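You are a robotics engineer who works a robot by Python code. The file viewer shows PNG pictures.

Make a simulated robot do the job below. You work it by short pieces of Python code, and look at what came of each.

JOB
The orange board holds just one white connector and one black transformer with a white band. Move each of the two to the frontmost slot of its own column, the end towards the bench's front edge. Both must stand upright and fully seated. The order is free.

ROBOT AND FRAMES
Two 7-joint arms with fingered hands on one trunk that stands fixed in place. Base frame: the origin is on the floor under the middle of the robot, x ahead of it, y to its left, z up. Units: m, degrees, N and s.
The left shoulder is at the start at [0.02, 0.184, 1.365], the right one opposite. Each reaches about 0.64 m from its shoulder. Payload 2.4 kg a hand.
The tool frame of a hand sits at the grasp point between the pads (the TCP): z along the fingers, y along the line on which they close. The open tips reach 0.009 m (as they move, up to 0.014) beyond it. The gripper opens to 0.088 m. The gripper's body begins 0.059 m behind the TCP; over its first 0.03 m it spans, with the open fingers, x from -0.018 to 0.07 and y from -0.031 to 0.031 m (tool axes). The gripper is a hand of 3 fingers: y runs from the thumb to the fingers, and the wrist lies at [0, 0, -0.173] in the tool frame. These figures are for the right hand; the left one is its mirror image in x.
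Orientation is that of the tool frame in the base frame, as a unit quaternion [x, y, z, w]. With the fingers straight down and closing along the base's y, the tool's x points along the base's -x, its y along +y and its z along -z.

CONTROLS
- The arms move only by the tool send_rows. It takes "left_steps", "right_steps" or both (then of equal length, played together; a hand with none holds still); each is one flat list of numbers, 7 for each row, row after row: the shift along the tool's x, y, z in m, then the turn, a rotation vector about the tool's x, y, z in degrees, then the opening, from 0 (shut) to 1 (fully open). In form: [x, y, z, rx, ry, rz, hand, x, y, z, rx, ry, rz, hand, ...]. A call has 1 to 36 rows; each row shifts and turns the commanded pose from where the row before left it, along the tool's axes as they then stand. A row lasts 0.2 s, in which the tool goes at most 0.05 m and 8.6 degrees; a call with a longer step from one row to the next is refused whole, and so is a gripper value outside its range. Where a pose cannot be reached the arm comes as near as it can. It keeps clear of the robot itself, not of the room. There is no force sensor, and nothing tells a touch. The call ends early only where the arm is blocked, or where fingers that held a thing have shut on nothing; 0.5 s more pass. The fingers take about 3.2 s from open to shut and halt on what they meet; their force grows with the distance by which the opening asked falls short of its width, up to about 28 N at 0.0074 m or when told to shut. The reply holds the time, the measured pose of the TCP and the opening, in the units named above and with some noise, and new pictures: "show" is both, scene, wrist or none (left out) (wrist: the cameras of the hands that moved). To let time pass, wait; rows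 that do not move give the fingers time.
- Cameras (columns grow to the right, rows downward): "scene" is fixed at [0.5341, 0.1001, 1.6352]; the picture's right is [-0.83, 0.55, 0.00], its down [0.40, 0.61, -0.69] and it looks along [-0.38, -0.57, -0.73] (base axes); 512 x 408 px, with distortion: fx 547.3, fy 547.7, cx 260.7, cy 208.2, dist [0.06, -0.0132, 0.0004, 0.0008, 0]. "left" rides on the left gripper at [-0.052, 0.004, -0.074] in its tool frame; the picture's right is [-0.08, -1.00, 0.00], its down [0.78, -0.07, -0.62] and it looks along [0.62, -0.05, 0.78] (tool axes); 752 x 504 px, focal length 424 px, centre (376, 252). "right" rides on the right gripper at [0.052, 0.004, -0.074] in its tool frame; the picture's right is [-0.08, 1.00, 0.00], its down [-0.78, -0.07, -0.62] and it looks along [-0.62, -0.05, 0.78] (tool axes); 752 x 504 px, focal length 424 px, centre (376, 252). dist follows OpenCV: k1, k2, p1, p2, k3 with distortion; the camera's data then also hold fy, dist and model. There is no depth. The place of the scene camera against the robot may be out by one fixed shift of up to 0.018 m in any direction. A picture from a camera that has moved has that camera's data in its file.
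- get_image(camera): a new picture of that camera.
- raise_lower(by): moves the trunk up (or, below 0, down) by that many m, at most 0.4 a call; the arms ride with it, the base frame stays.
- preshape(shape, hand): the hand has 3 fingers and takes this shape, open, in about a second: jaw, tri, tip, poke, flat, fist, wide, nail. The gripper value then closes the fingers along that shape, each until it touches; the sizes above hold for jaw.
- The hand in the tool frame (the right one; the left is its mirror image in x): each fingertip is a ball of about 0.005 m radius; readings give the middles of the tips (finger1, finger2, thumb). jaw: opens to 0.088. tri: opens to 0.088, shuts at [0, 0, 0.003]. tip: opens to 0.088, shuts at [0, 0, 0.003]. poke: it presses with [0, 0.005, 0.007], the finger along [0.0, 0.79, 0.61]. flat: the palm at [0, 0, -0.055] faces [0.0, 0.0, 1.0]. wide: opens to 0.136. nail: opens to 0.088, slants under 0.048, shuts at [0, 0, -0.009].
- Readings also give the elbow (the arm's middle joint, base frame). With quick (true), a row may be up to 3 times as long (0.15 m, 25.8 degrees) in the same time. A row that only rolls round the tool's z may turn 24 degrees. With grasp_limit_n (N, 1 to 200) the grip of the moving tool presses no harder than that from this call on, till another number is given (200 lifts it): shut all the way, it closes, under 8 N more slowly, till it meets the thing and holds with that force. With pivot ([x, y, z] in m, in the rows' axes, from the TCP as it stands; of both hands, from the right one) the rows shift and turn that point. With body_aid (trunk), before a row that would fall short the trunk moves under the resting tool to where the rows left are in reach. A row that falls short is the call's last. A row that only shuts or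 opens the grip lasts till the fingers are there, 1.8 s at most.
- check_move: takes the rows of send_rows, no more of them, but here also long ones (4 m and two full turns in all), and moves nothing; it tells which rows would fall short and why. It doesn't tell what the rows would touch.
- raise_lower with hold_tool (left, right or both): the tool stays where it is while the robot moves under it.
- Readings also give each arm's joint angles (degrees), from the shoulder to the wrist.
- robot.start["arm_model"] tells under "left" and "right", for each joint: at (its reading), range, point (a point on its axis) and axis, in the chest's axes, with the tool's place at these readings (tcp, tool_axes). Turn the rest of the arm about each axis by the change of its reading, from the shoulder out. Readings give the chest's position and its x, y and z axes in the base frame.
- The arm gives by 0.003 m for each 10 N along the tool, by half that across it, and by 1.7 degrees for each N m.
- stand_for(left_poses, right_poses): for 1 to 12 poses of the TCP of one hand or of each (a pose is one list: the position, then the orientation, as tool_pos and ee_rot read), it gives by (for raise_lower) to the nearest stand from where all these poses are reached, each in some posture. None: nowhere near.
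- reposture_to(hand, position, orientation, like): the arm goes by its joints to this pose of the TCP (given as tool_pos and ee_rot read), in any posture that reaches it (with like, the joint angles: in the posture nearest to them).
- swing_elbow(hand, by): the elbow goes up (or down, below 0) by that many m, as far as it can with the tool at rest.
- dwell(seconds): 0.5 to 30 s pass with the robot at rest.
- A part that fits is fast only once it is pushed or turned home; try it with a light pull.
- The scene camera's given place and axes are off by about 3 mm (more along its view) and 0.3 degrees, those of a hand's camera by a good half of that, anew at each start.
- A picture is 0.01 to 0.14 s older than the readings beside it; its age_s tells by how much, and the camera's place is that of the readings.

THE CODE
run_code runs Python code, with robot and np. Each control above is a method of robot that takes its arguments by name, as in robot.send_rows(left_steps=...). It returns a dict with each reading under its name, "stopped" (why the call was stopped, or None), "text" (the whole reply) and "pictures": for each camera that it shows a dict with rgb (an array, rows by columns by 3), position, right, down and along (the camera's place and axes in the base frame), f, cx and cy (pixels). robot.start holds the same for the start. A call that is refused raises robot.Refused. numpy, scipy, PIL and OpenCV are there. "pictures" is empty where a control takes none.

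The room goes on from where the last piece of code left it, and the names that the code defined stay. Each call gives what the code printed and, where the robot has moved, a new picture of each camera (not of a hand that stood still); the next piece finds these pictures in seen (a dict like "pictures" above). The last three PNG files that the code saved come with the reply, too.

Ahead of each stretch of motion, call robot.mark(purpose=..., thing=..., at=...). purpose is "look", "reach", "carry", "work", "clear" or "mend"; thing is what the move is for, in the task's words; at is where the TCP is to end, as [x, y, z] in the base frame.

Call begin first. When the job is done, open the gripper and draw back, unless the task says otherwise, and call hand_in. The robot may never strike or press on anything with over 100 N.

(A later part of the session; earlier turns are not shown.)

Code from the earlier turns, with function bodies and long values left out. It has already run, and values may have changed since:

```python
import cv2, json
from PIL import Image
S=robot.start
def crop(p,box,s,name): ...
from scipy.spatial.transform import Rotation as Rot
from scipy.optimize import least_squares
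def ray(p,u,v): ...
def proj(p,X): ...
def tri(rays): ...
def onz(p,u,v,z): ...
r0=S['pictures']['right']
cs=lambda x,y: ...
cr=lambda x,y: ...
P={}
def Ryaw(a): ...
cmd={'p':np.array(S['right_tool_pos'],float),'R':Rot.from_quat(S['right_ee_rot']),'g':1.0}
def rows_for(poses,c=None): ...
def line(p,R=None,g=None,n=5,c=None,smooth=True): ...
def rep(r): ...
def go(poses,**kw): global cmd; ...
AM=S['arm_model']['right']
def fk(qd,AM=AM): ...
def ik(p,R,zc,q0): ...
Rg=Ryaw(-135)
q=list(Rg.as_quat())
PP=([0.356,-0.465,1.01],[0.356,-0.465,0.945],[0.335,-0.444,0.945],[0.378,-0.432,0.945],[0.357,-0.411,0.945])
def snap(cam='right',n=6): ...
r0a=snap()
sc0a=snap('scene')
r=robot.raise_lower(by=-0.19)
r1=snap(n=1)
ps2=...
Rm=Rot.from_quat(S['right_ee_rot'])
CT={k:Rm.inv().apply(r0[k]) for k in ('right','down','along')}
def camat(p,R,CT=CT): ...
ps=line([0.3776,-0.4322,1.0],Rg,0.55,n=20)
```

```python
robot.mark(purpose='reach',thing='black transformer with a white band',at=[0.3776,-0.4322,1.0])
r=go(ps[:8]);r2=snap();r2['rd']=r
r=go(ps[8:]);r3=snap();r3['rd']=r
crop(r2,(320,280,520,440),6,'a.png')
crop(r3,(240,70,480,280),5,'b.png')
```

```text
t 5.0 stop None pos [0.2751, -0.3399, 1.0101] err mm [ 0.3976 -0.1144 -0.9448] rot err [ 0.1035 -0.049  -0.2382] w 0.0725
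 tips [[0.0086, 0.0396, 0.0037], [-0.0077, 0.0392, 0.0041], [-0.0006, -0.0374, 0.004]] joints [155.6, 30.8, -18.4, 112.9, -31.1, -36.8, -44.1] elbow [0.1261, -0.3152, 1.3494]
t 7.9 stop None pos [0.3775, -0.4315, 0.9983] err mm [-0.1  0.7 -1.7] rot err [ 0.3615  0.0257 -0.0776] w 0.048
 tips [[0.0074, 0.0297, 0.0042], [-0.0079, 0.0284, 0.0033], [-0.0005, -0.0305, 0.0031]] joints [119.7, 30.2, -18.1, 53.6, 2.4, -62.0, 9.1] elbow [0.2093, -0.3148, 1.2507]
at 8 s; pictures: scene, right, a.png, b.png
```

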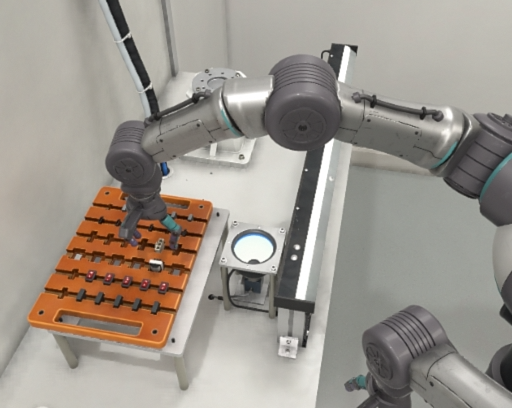

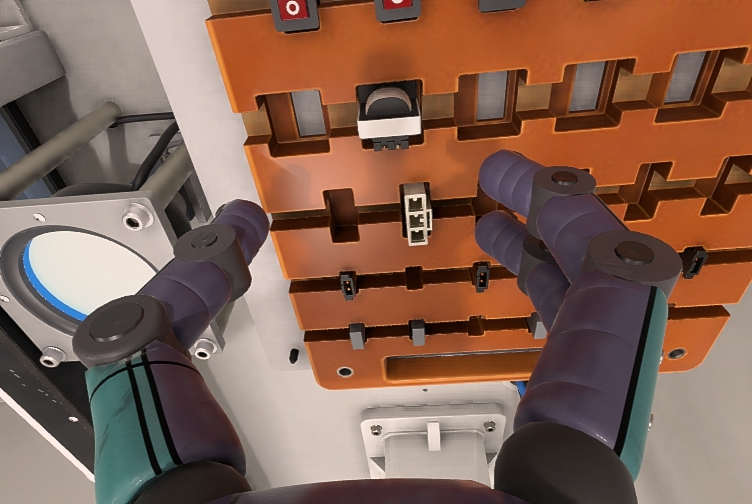

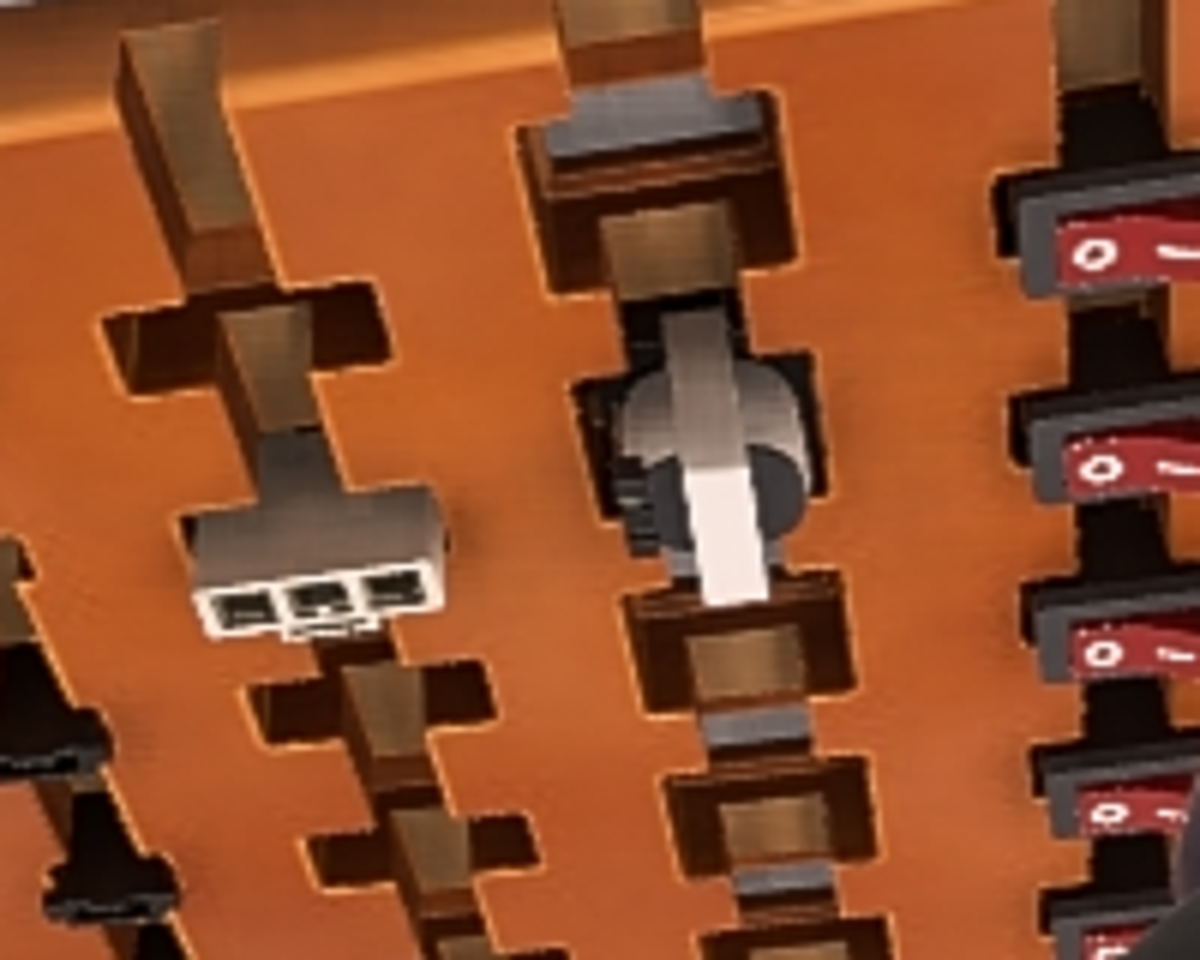

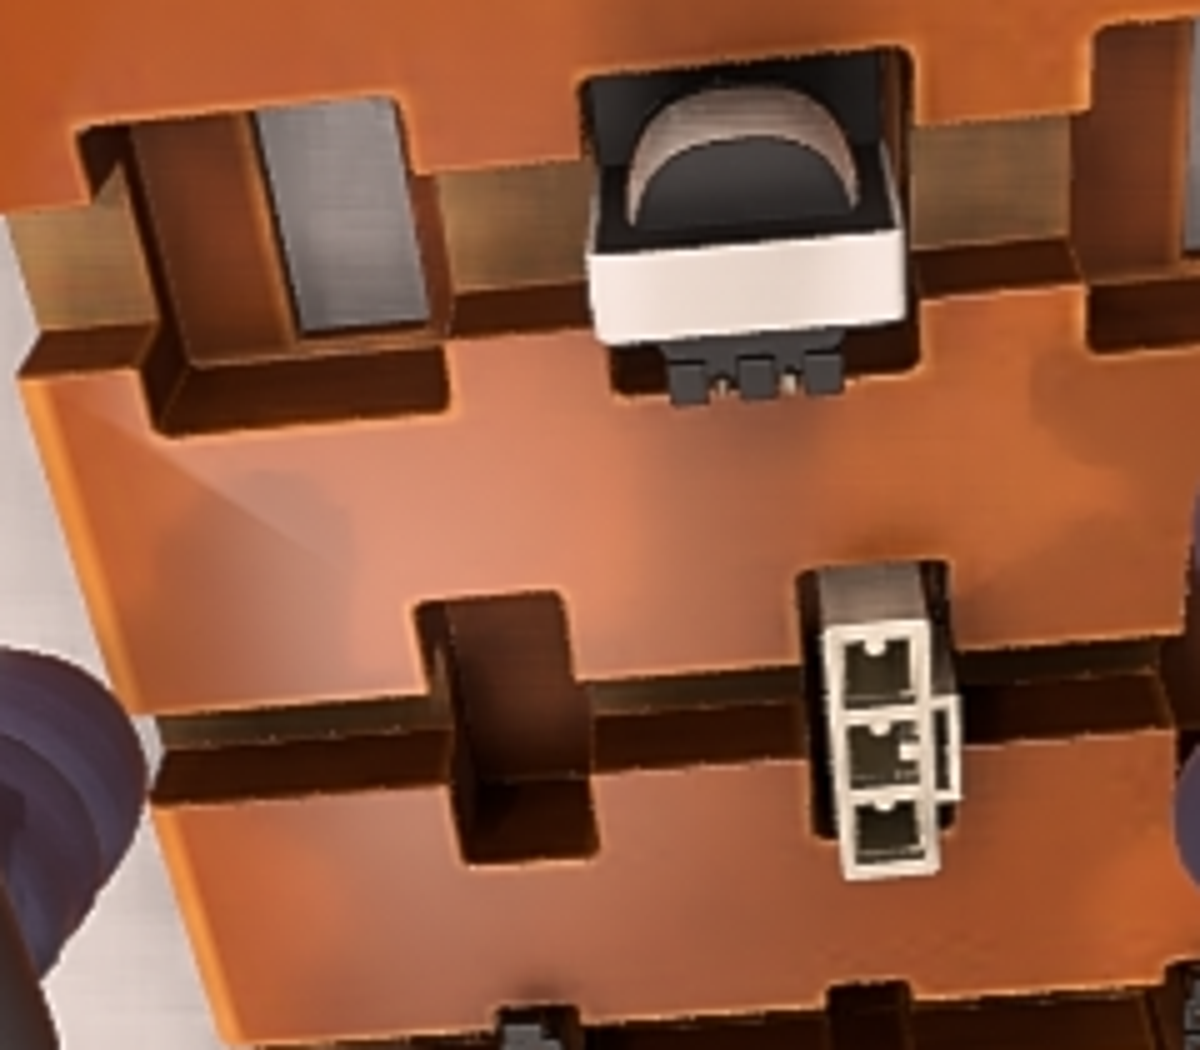

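```python
A_=np.array([1,1,0])/2**.5;B_=np.array([1,-1,0])/2**.5;Z_=np.array([0,0,1.])
M_=np.stack([A_,B_,Z_])
ab=lambda X:(np.array(X)@M_.T)*1000
xyz=lambda v:(np.array(v,float)/1000)@M_
def cv_(d,x0,y0,s): return {k:(x0+x/s-.5,y0+y/s-.5) for k,(x,y) in d.items()}
def quad(n,pts): return {n+k:p for k,p in zip(('fm','fp','bp','bm'),pts) if p}
o2={**quad('T1',[(515,127),(780,90),(798,263),(549,296)]),**quad('T2',[(568,383),(815,350),(830,496),(598,522)]),**quad('T3',[(618,596),(843,567),None,None]),
 **quad('C1',[(100,317),(378,281),(394,362),(130,397)]),**quad('C2',[(175,517),None,None,None]),**quad('band',[(683,470),(748,466),(768,598),(705,605)]),**quad('con',[(194,590),(437,558),(445,608),(212,640)])}
o3={**quad('T1',[(158,438),(76,130),(398,95),(452,410)]),**quad('T2',[(611,396),(577,78),(912,44),(921,369)]),**quad('T3',[(1087,355),(1093,27),None,None]),
 **quad('C1',[(463,867),(411,604),(564,589),(600,856)]),**quad('C2',[(814,840),(795,571),(949,558),(955,830)]),**quad('band',[(598,346),(588,257),(902,228),(906,319)]),**quad('con',[(843,881),(823,628),(929,619),(939,873)])}
o0={**quad('T1',[(835,290),(1032,410),(922,556),(727,436)]),**quad('T2',[(667,523),(861,640),(762,771),(566,658)]),**quad('C1',[(353,160),(601,314),(545,386),(303,236)]),
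 **quad('band',[(718,636),(772,666),(673,796),(618,766)]),**quad('con',[(197,436),(424,570),(392,618),(165,487)])}
views=[(r0,{**cv_(o0,165,155,10),'H1':cr(338,213),'H2':cr(114,740)}),(r2,cv_(o2,320,280,6)),(r3,{**cv_(o3,240,70,5),'H1':(344.5,371.5),'H2':(676,353.5)})]
def camR(p):
    U,_,V=np.linalg.svd(np.stack([p['right'],p['down'],p['along']],1));return U@V
def bundle(views,verbose=True):
    names=sorted({k for _,o in views for k in o})
    X0=[]
    for n in names:
        rs=[ray(p,*o[n]) for p,o in views if n in o]
        X0.append(ab(tri(rs)[0]) if len(rs)>1 else ab(rs[0][0]+rs[0][1]*(0.938-rs[0][0][2])/rs[0][1][2]))
    X0=np.array(X0);nv=len(views)
    def cams(x):
        out=[]
        for i,(p,o) in enumerate(views):
            Rc=camR(p);e=x[7+6*i:13+6*i]
            pos=np.array(p['position'])+Rc@x[0:3]/1000+e[:3]/1000
            Rn=Rot.from_rotvec(e[3:],degrees=True).as_matrix()@Rc@Rot.from_rotvec(x[3:6],degrees=True).as_matrix()
            out.append(dict(position=pos,right=Rn[:,0],down=Rn[:,1],along=Rn[:,2],f=424.,cx=376.,cy=252.,rgb=p['rgb']))
        return out
    def f(x):
        X=x[7+6*nv:].reshape(-1,3);res=[]
        for c,(p,o) in zip(cams(x),views):
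            idx=[names.index(k) for k in o];res.append(((proj(c,xyz(X[idx]))-np.array(list(o.values())))/0.5).ravel())
        res+= [x[0:3]/1.2,x[3:6]/0.2]+[np.r_[x[7+6*i:10+6*i]/0.5,x[10+6*i:13+6*i]/0.1] for i in range(nv)]
        res.append(np.array([(X[i,2]-x[6])/0.05 for i,n in enumerate(names) if n[0] in 'TCH']))
        return np.concatenate(res)
    s=least_squares(f,np.r_[np.zeros(6),938,np.zeros(6*nv),X0.ravel()],loss='soft_l1',f_scale=2)
    X=dict(zip(names,s.x[7+6*nv:].reshape(-1,3)))
    if verbose:
        print('handeye',s.x[:6],'z',s.x[6],'rms',np.sqrt(np.mean(s.fun**2)));print(s.x[7:7+6*nv].reshape(-1,6).round(2))
        for n in ('T1','T2','C1','C2','band','con'):
            if not all(n+k in X for k in ('fm','fp','bp','bm')): continue
            Q=np.array([X[n+k] for k in ('fm','fp','bp','bm')]);da=(Q[1]+Q[2]-Q[0]-Q[3])/2;db=(Q[2]+Q[3]-Q[0]-Q[1])/2
            print(n,Q.mean(0).round(2),'da',da.round(2),'db',db.round(2))
    return X,cams(s.x),s.x
X,cams,xs=bundle(views)
print(X['H1'],X['H2'],X['T3fm'],X['T3fp'],'tcp',ab(cmd['p']),ab(r3['rd']['right_tool_pos']))
```

```text
handeye [-0.0129 -0.4133 -0.3287  0.0247  0.0048  0.1432] z 930.9576061976186 rms 0.5018789516783057
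[[-0.3   0.18 -0.13  0.05  0.06 -0.05]
 [ 0.19 -0.42  0.34 -0.05 -0.04  0.02]
 [ 0.1   0.22 -0.19  0.03  0.01  0.01]]
T1 [-39.41 544.12 930.95] da [21.89 -0.12 -0.  ] db [ 0.2  21.32 -0.01]
T2 [-39.07 577.23 930.96] da [22.05 -0.    0.  ] db [ 0.14 21.6  -0.01]
C1 [-77.89 555.29 930.96] da [24.99 -0.03 -0.  ] db [-0.03 11.36 -0.02]
C2 [-77.66 584.37 930.96] da [25.1  -0.26 -0.  ] db [ 0.11 11.48 -0.  ]
band [-38.37 576.52 942.58] da [ 5.84 -0.03  0.1 ] db [ 0.11 19.6   0.12]
con [-77.08 584.23 938.66] da [23.02 -0.45  0.02] db [ 0.01  7.58 -0.  ]
[-177.6722  543.1755  930.9551] [-176.3025  716.0847  930.9589] [-49.9199 599.7652 930.9601] [-27.8109 599.4491 930.9612] tcp [ -38.608   572.6151 1000.    ] [-38.1838 572.0494 998.3   ]
at 8 s; pictures: none, as the robot has not moved
```

```python
def over(p,box,s,name,polys=(),pts=(),gain=1.0,gamma=1.0):
    im=np.asarray(Image.fromarray(np.asarray(p['rgb']).astype(np.uint8)).crop(box).resize(((box[2]-box[0])*s,(box[3]-box[1])*s),Image.BICUBIC)).astype(float)
    im=np.ascontiguousarray(np.clip(255*(im/255)**gamma*gain,0,255).astype(np.uint8))
    T=lambda Xw:((proj(p,Xw)+.5-box[:2])*s)
    for Q,col in polys: cv2.polylines(im,[(T(Q)*16).astype(np.int32)],True,col,1,cv2.LINE_AA,4)
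    for Q,col in pts:
        for u in T(Q): cv2.drawMarker(im,tuple(int(round(x)) for x in u),col,cv2.MARKER_CROSS,9,1)
    Image.fromarray(im).save(name)
def sil(p,C,rad):
    d=C-p['position'];L=np.linalg.norm(d);d=d/L;e1=np.cross(d,[0,0,1.]);e1/=np.linalg.norm(e1);e2=np.cross(d,e1)
    t=np.linspace(0,2*np.pi,60);return C-d*rad**2/L+rad*np.sqrt(1-rad**2/L**2)*(np.outer(np.cos(t),e1)+np.outer(np.sin(t),e2))
def toolcam(p,CT=CT):
    c=dict(CT);c.update(f=424.,cx=376.,cy=252.,rgb=p['rgb']);return c
for p,rd in ((r0,S),(r2,r2['rd']),(r3,r3['rd'])):
    R=Rot.from_quat(rd['right_ee_rot']);print(R.inv().apply(p['position']-np.array(rd['right_tool_pos'])),R.inv().apply(p['right']),R.inv().apply(p['along']))
c=toolcam(r3)
over(c,(180,130,600,300),4,'a.png',[(sil(c,np.array(t),0.0055),(0,255,0)) for t in r3['rd']['right_fingertips']],gamma=0.7)
c=toolcam(r0a)
over(c,(100,120,680,300),3,'b.png',[(sil(c,np.array(t),0.0055),(0,255,0)) for t in S['right_fingertips']],gamma=0.7)
over(cams[2],(240,70,480,280),6,'c.png',pts=[(xyz([X[k]-[0,0,d] for d in range(0,22,2)]),(0,255,0)) for k in ('T1fm','C1fm','C1bm')],gamma=0.6)
```

```text
[ 0.0528  0.0047 -0.0748] [-0.0861  0.9963 -0.0004] [-0.6185 -0.0531  0.7839]
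[ 0.0534  0.004  -0.0727] [-0.0862  0.9963  0.0008] [-0.6164 -0.0539  0.7856]
[ 0.0509  0.0049 -0.0732] [-0.0837  0.9966 -0.0009] [-0.6189 -0.0513  0.7837]
at 8 s; pictures: a.png, b.png, c.png
```

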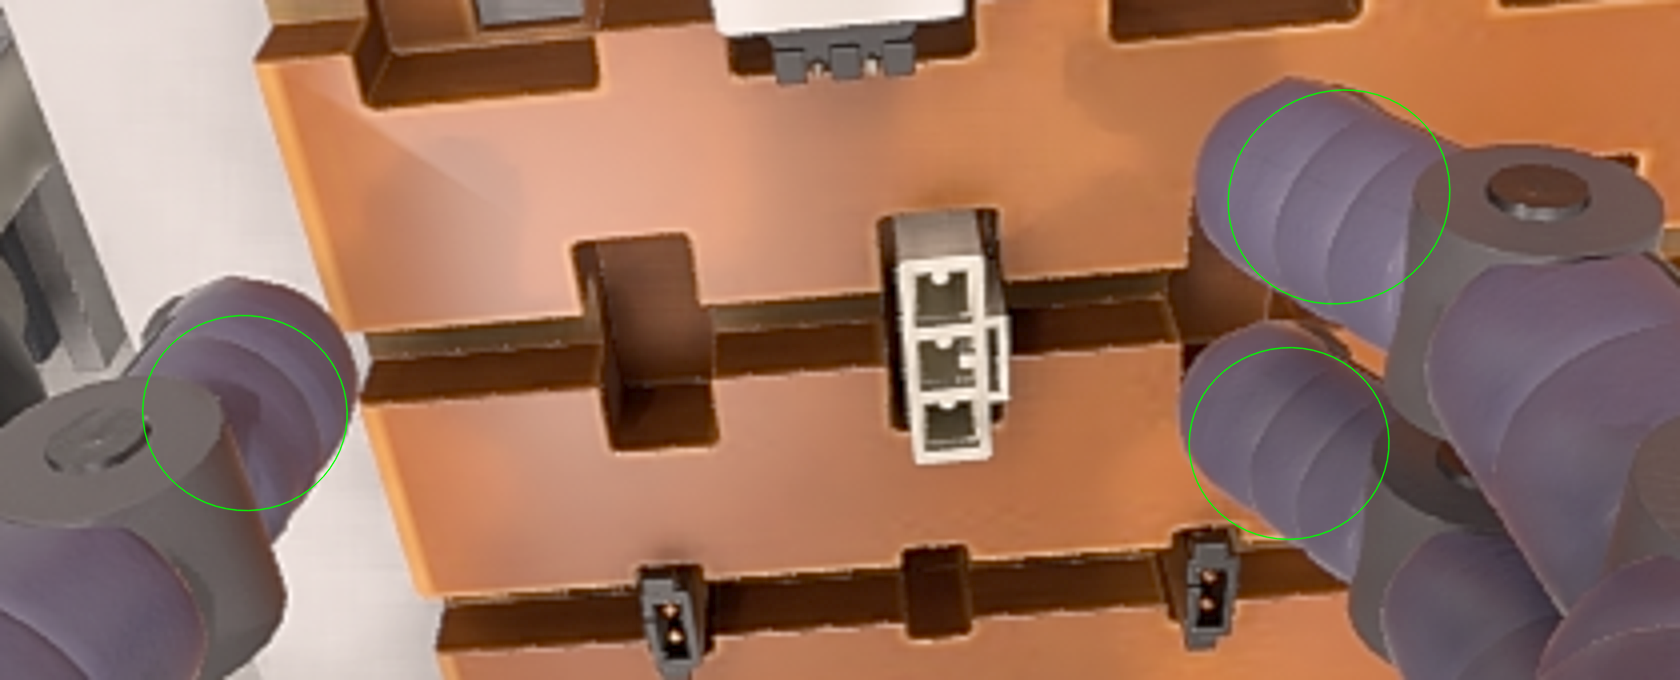

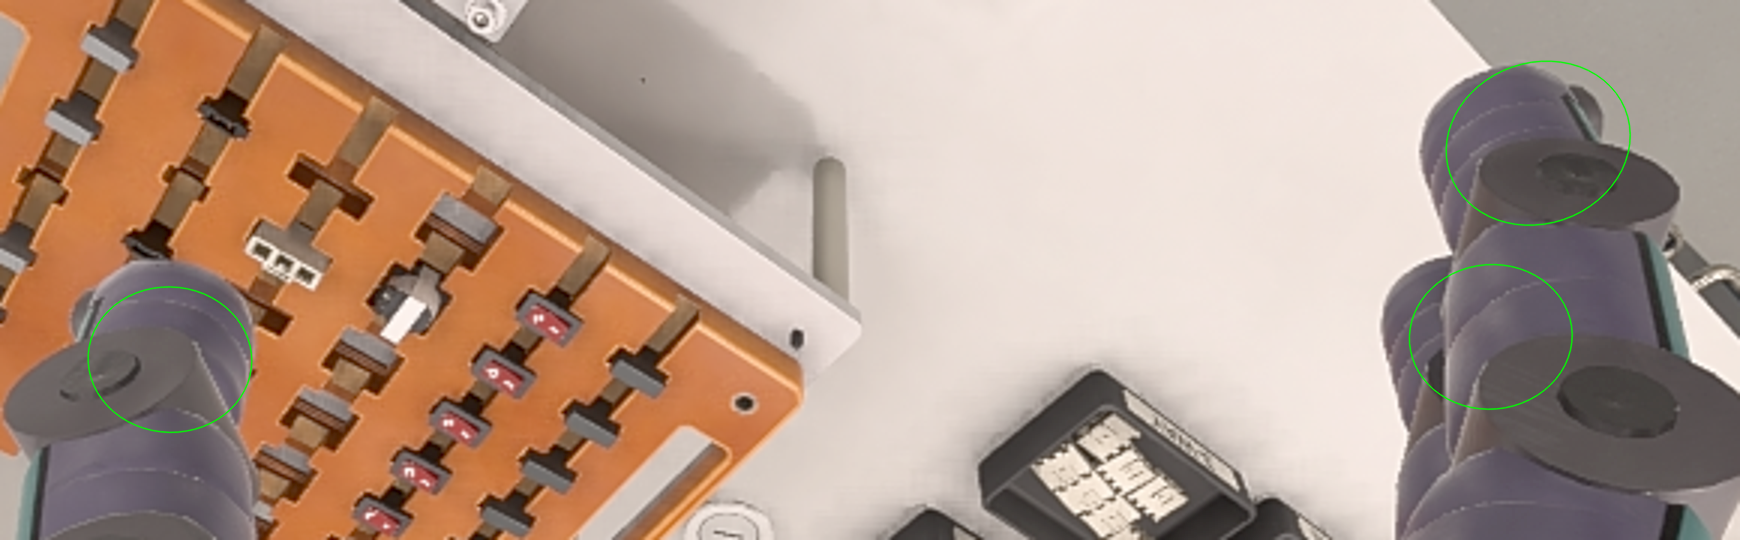

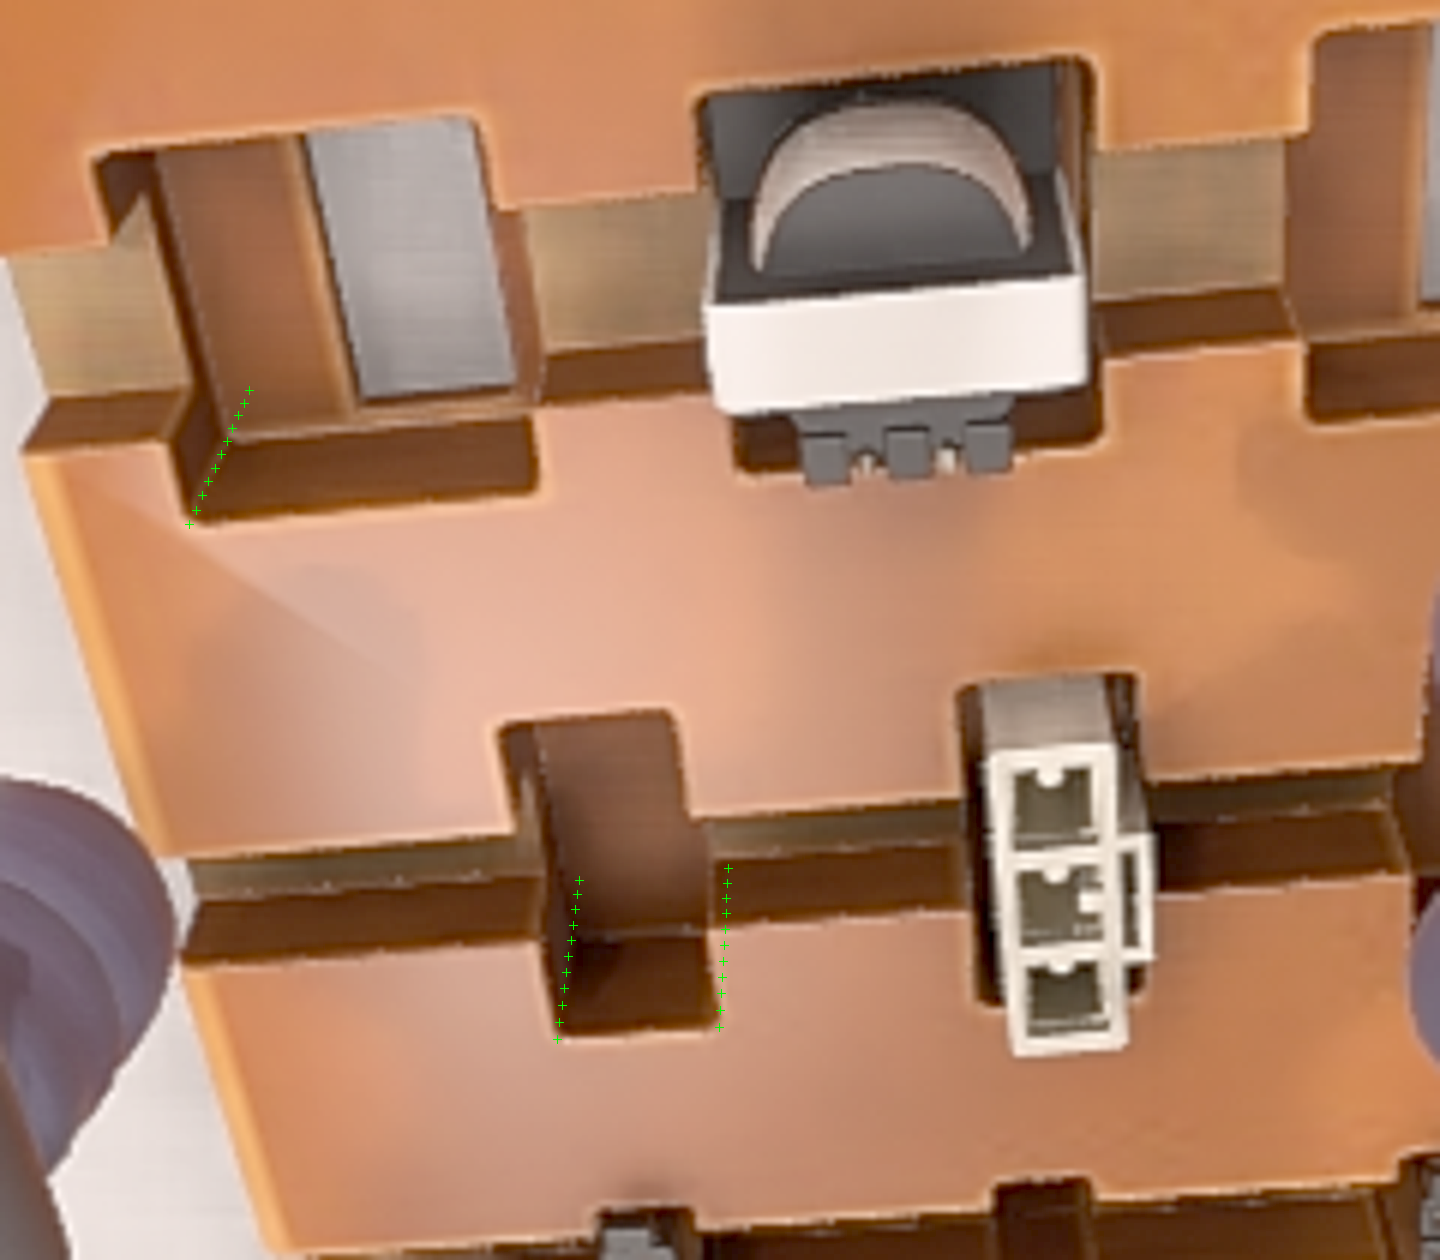

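```python
crop(r2,(0,0,752,504),2,'a.png')
crop(r3,(0,170,380,400),4,'b.png')
crop(r1,(0,0,400,450),3,'c.png')
for p in (r0,r1,r2,r3): print(p['position'],p['right'],p['along'])
```

```text
[ 0.1596 -0.2785  1.2806] [0.0841 0.9965 0.0004] [ 0.6186 -0.0519 -0.7839]
[ 0.159  -0.2788  1.0909] [ 0.0863  0.9963 -0.001 ] [ 0.6189 -0.0544 -0.7836]
[ 0.2445 -0.2961  1.0829] [0.8278 0.5611 0.0009] [ 0.3474 -0.5111 -0.7862]
[ 0.417  -0.3995  1.0717] [ 0.6445 -0.7647 -0.0042] [-0.4748 -0.3958 -0.786 ]
at 8 s; pictures: a.png, b.png, c.png
```

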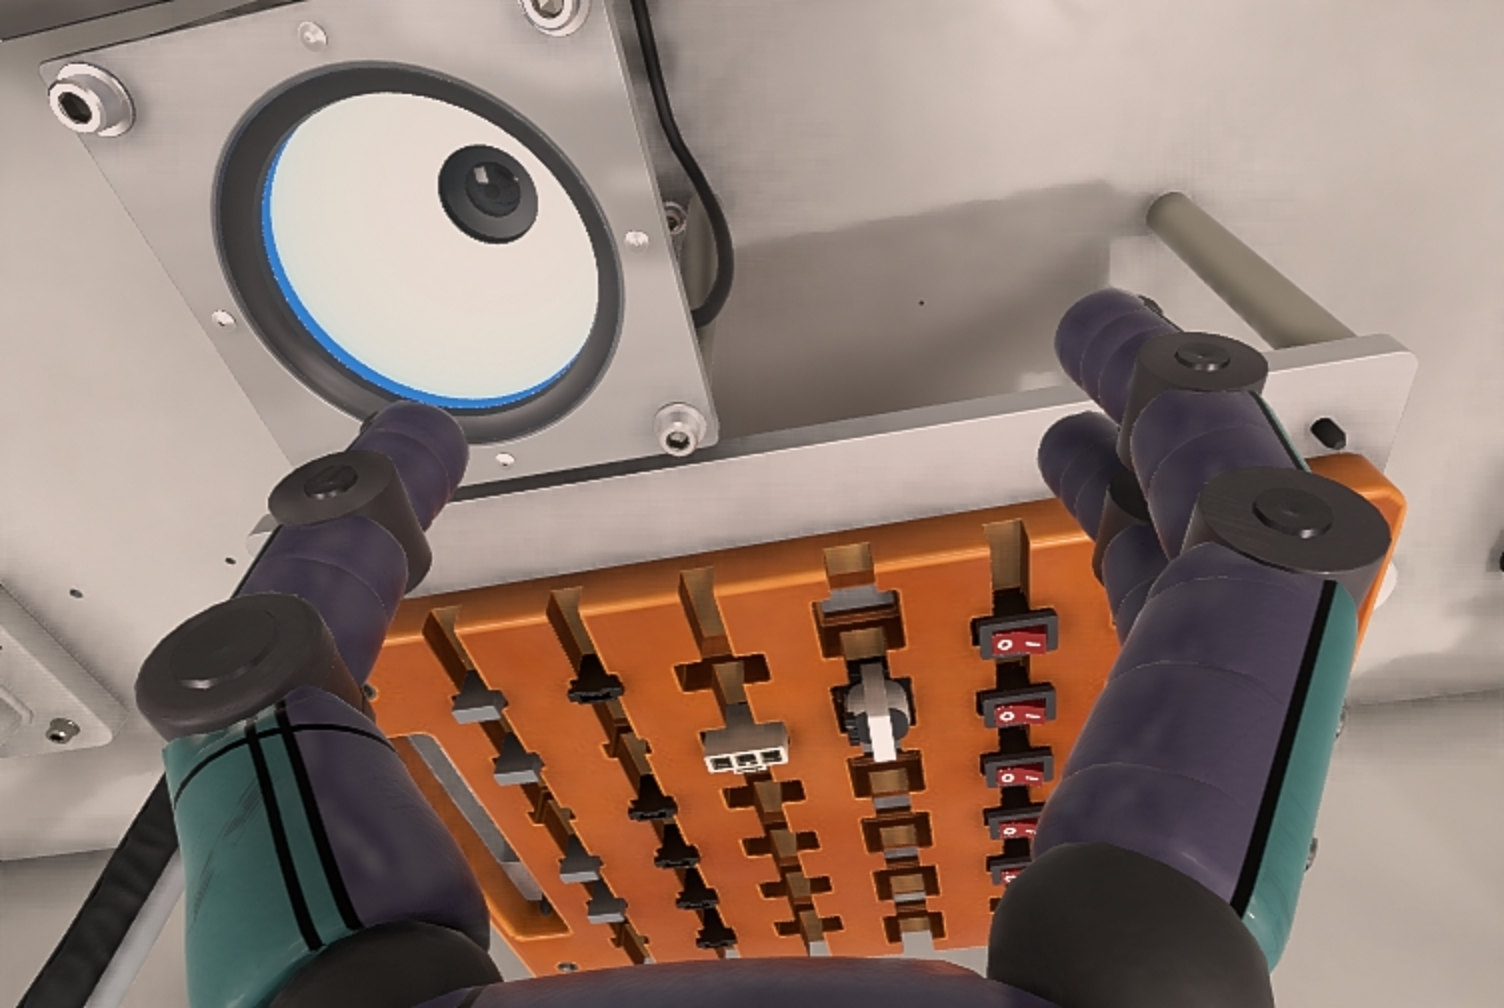

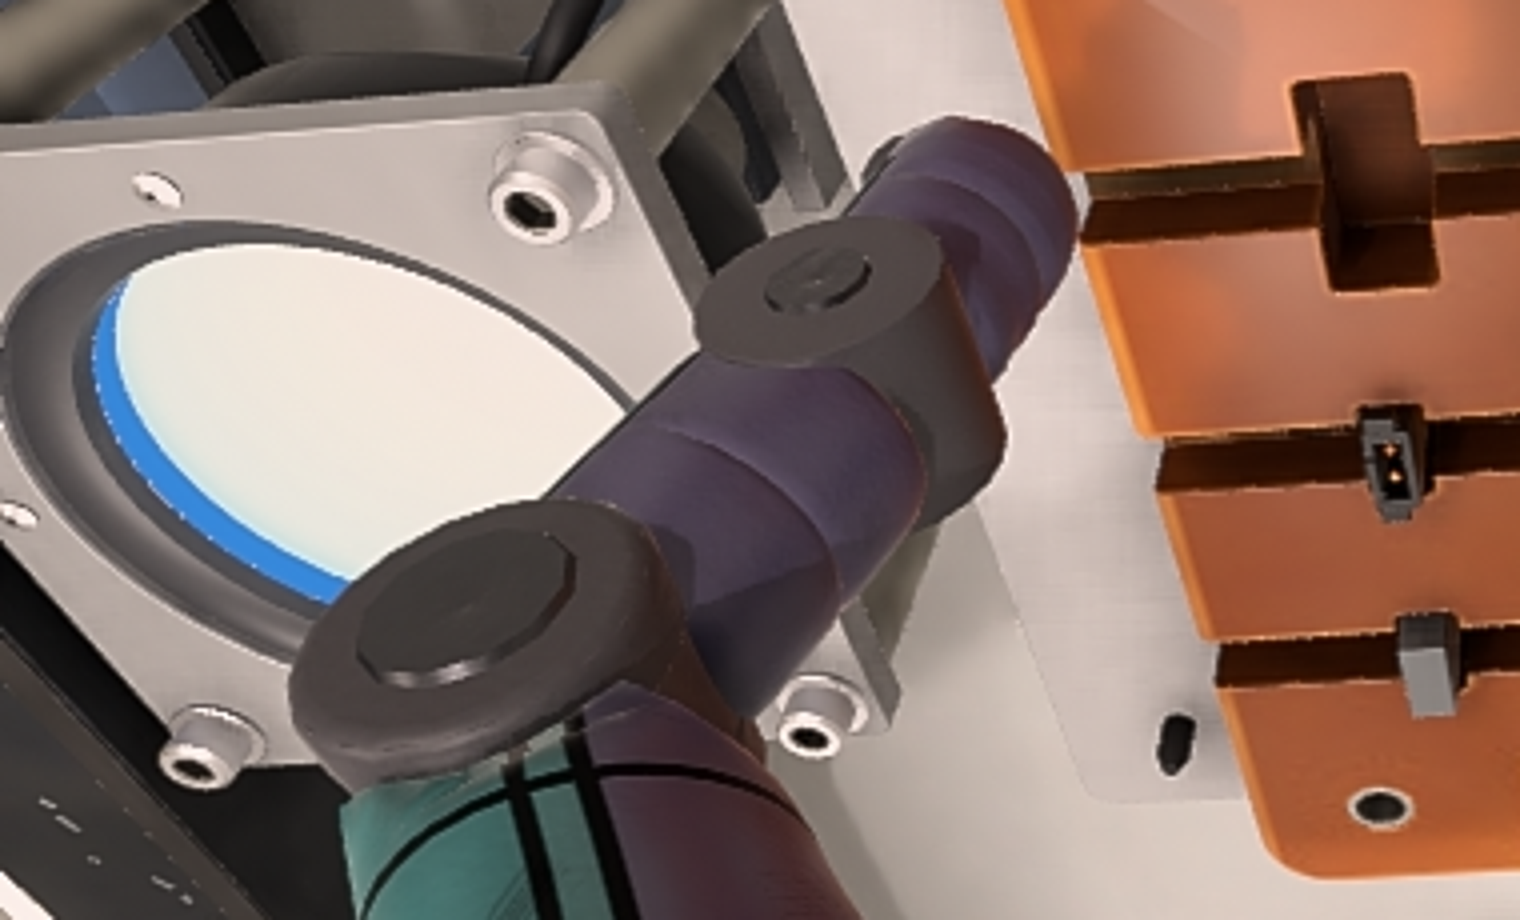

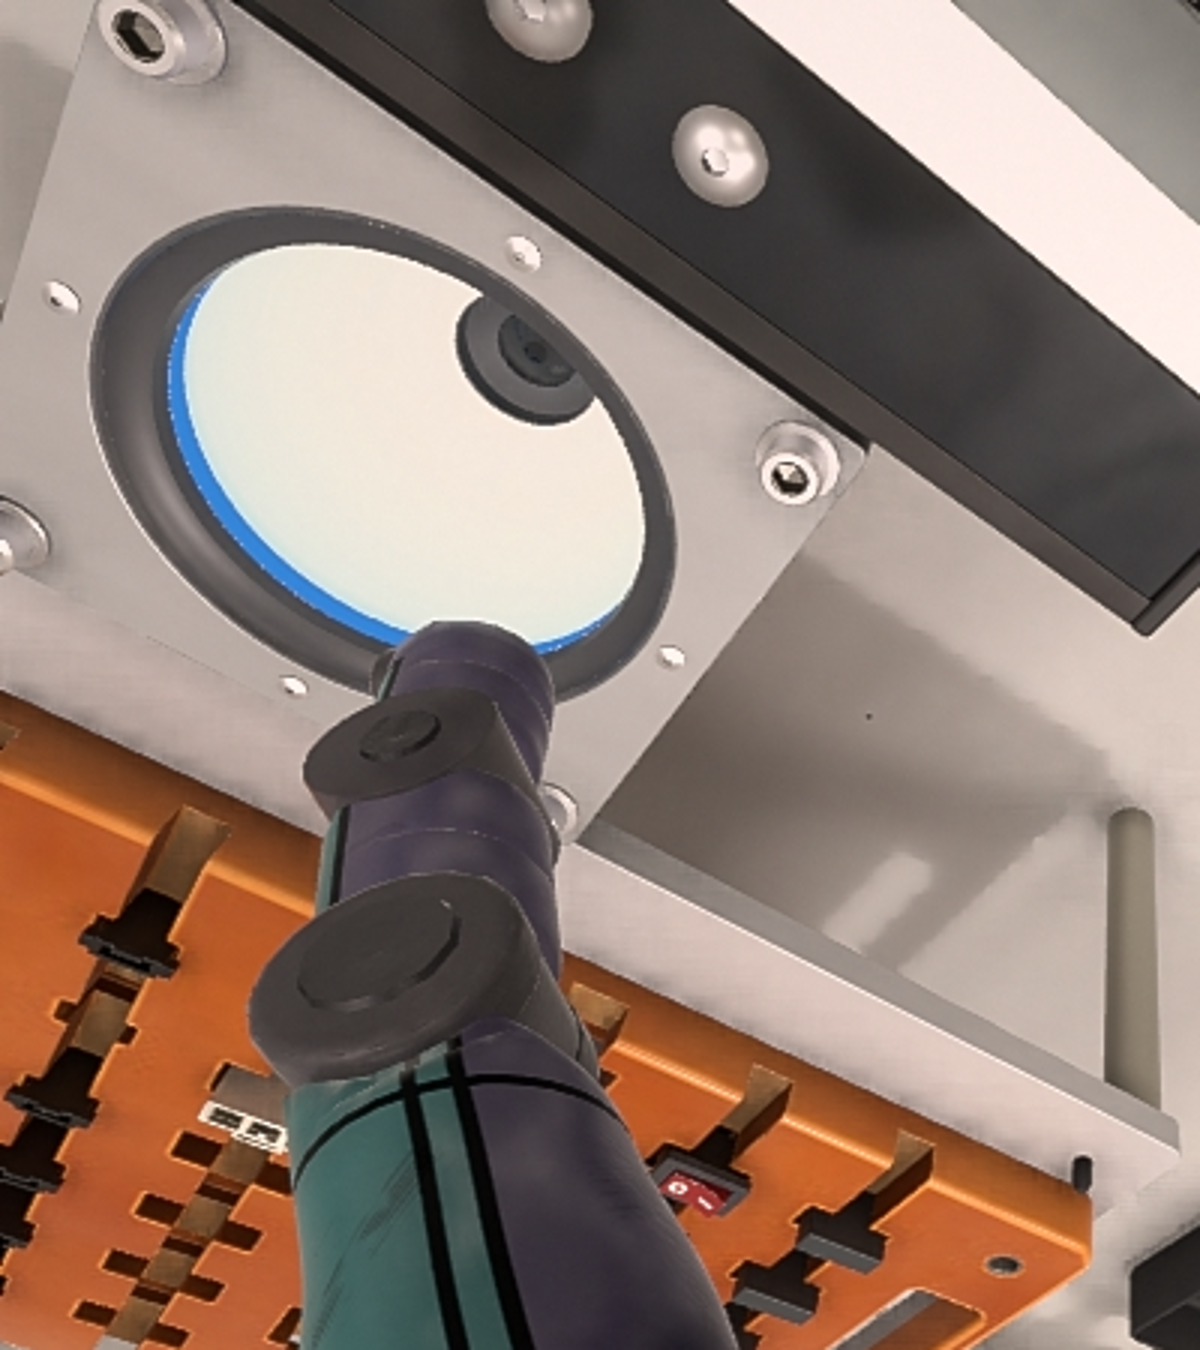

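```python
v0=dict(views[0][1]);v0.update(S3=cr(962,305),S4=cr(595,45),dot=cr(1178,386),H3=cr(1311,818))
v1=cv_(dict(S1=(136,40),S2=(789,479),dot=(869,716),H3=(1003,1265)),0,0,3)
v2=dict(views[1][1]);v2.update(cv_(dict(S1=(75,106),S2=(548,6),S3=(677,438),dot=(921.5,302.5),H2=(567,967)),0,0,2))
v3=dict(views[2][1]);v3.update(cv_(dict(S1=(192,766),S3=(530,210),S4=(809,736),H1=(1381,807)),0,170,4))
views=[(r0,v0),(r1,v1),(r2,v2),(r3,v3)]
import inspect
def bundle(views,sp=0.5,sr=0.1,verbose=True):
    names=sorted({k for _,o in views for k in o})
    X0=[]
    for n in names:
        rs=[ray(p,*o[n]) for p,o in views if n in o]
        X0.append(ab(tri(rs)[0]) if len(rs)>1 else ab(rs[0][0]+rs[0][1]*(0.931-rs[0][0][2])/rs[0][1][2]))
    X0=np.array(X0);nv=len(views)
    def cams(x):
        out=[]
        for i,(p,o) in enumerate(views):
            Rc=camR(p);e=x[7+6*i:13+6*i]
            pos=np.array(p['position'])+Rc@x[0:3]/1000+e[:3]/1000
            Rn=Rot.from_rotvec(e[3:],degrees=True).as_matrix()@Rc@Rot.from_rotvec(x[3:6],degrees=True).as_matrix()
            out.append(dict(position=pos,right=Rn[:,0],down=Rn[:,1],along=Rn[:,2],f=424.,cx=376.,cy=252.,rgb=p['rgb']))
        return out
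    def f(x):
        X=x[7+6*nv:].reshape(-1,3);res=[]
        for c,(p,o) in zip(cams(x),views):
            idx=[names.index(k) for k in o];res.append(((proj(c,xyz(X[idx]))-np.array(list(o.values())))/0.4).ravel())
        res+= [x[0:3]/1.5,x[3:6]/0.2]+[np.r_[x[7+6*i:10+6*i]/sp,x[10+6*i:13+6*i]/sr] for i in range(nv)]
        res.append(np.array([(X[i,2]-x[6])/0.05 for i,n in enumerate(names) if n[0] in 'TCH']))
        return np.concatenate(res)
    s=least_squares(f,np.r_[np.zeros(6),931,np.zeros(6*nv),X0.ravel()],loss='soft_l1',f_scale=2)
    X=dict(zip(names,s.x[7+6*nv:].reshape(-1,3)))
    if verbose:
        sd=np.sqrt(np.diag(np.linalg.pinv(s.jac.T@s.jac)))
        print('handeye',s.x[:6].round(2),'sd',sd[:7].round(2),'z',s.x[6].round(2),'cost',round(s.cost,1));print(s.x[7:7+6*nv].reshape(-1,6).round(2))
        for n in ('T1','T2','C1','C2','band','con'):
            if not all(n+k in X for k in ('fm','fp','bp','bm')): continue
            Q=np.array([X[n+k] for k in ('fm','fp','bp','bm')]);da=(Q[1]+Q[2]-Q[0]-Q[3])/2;db=(Q[2]+Q[3]-Q[0]-Q[1])/2
            print(n,Q.mean(0).round(2),'da',da.round(2),'db',db.round(2))
    return X,cams(s.x),s.x
for sp,sr in ((0.5,0.1),(0.05,0.01)):
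    X,cams,xs=bundle(views,sp,sr);print('tool offset',camR(CT)@xs[:3]);print(X['H1'],X['H2'],X['H3'])
```

```text
handeye [ 0.22 -0.48 -0.39 -0.08 -0.02  0.13] sd [0.65 1.08 1.26 0.08 0.13 0.16 1.75] z 931.52 cost 42.1
[[-0.53  0.23 -0.15  0.    0.1  -0.08]
 [ 0.14  0.09 -0.64  0.11 -0.09 -0.01]
 [ 0.19 -0.67  0.76 -0.01  0.03  0.  ]
 [ 0.15  0.26  0.08  0.01  0.07  0.06]]
T1 [-39.63 544.27 931.52] da [21.88 -0.12 -0.  ] db [ 0.22 21.32 -0.01]
T2 [-39.27 577.36 931.52] da [22.05 -0.02  0.  ] db [ 0.16 21.58 -0.02]
C1 [-78.12 555.45 931.53] da [25.   -0.04 -0.  ] db [-0.02 11.36 -0.03]
C2 [-77.87 584.52 931.53] da [25.13 -0.28 -0.  ] db [ 0.12 11.47 -0.  ]
band [-38.55 576.66 943.12] da [ 5.84 -0.04  0.1 ] db [ 0.13 19.59  0.12]
con [-77.28 584.39 939.23] da [23.03 -0.46  0.01] db [ 0.01  7.58 -0.01]
tool offset [ 0.5976  0.274  -0.0062]
[-177.9617  543.4627  931.5203] [-176.6844  716.4463  931.5258] [ 71.6235 541.3792 931.5224]
handeye [ 1.24  0.88  0.43  0.09 -0.42  0.8 ] sd [0.37 1.02 1.24 0.06 0.11 0.15 1.58] z 931.17 cost 111.0
[[-0.06 -0.   -0.03  0.    0.03 -0.01]
 [ 0.05  0.09 -0.02  0.01 -0.01  0.01]
 [-0.03 -0.16  0.23 -0.06 -0.   -0.01]
 [ 0.04  0.02 -0.05  0.   -0.    0.01]]
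T1 [-40.58 544.88 931.17] da [21.87  0.18 -0.  ] db [-0.1  21.31 -0.01]
T2 [-40.72 577.98 931.17] da [22.04  0.3   0.  ] db [-0.16 21.6  -0.02]
C1 [-79.18 555.52 931.17] da [24.95  0.31 -0.  ] db [-0.19 11.36 -0.03]
C2 [-79.41 584.59 931.17] da [25.07  0.09 -0.  ] db [-0.09 11.5  -0.  ]
band [-40.02 577.26 942.8 ] da [5.84 0.05 0.09] db [-0.18 19.61  0.07]
con [-78.78 584.44 938.9 ] da [22.98 -0.13  0.02] db [-0.12  7.58 -0.05]
tool offset [-1.06    1.1554 -0.2088]
[-178.6191  542.2344  931.1656] [-179.7707  714.9783  931.1726] [ 70.2001 543.5566 931.1671]
at 8 s; pictures: none, as the robot has not moved
```

```python
X,cams,xs=bundle(views,0.5,0.1,False);ZB=xs[6];c3=cams[3]
from scipy.ndimage import map_coordinates
def rect(c,z,a0=-190,a1=5,b0=515,b1=700,s=7):
    aa,bb=np.meshgrid(np.arange(a1,a0,-1/s),np.arange(b0,b1,1/s),indexing='ij')
    W=xyz(np.stack([aa,bb,np.full_like(aa,z)],-1).reshape(-1,3))-c['position'];Cc=W@camR(c)
    u=(424*Cc[:,0]/Cc[:,2]+376).reshape(aa.shape).astype(np.float32);v=(424*Cc[:,1]/Cc[:,2]+252).reshape(aa.shape).astype(np.float32)
    im=cv2.remap(np.asarray(c['rgb']).astype(np.uint8),u,v,cv2.INTER_CUBIC)
    for a in range(int(np.ceil(a0/10)*10),int(a1),10):
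        y=int((a1-a)*s);cv2.line(im,(0,y),(12,y),(0,255,0),1);cv2.putText(im,str(a),(14,y+4),0,0.4,(0,255,0))
    for b in range(int(np.ceil(b0/10)*10),int(b1),10):
        x=int((b-b0)*s);cv2.line(im,(x,0),(x,12),(0,255,0),1);cv2.putText(im,str(b),(x-12,25),0,0.4,(0,255,0))
    return im
Image.fromarray(rect(c3,ZB)).save('a.png')
Image.fromarray(rect(cams[2],ZB)).save('b.png')
```

```text
at 8 s; pictures: a.png, b.png
```

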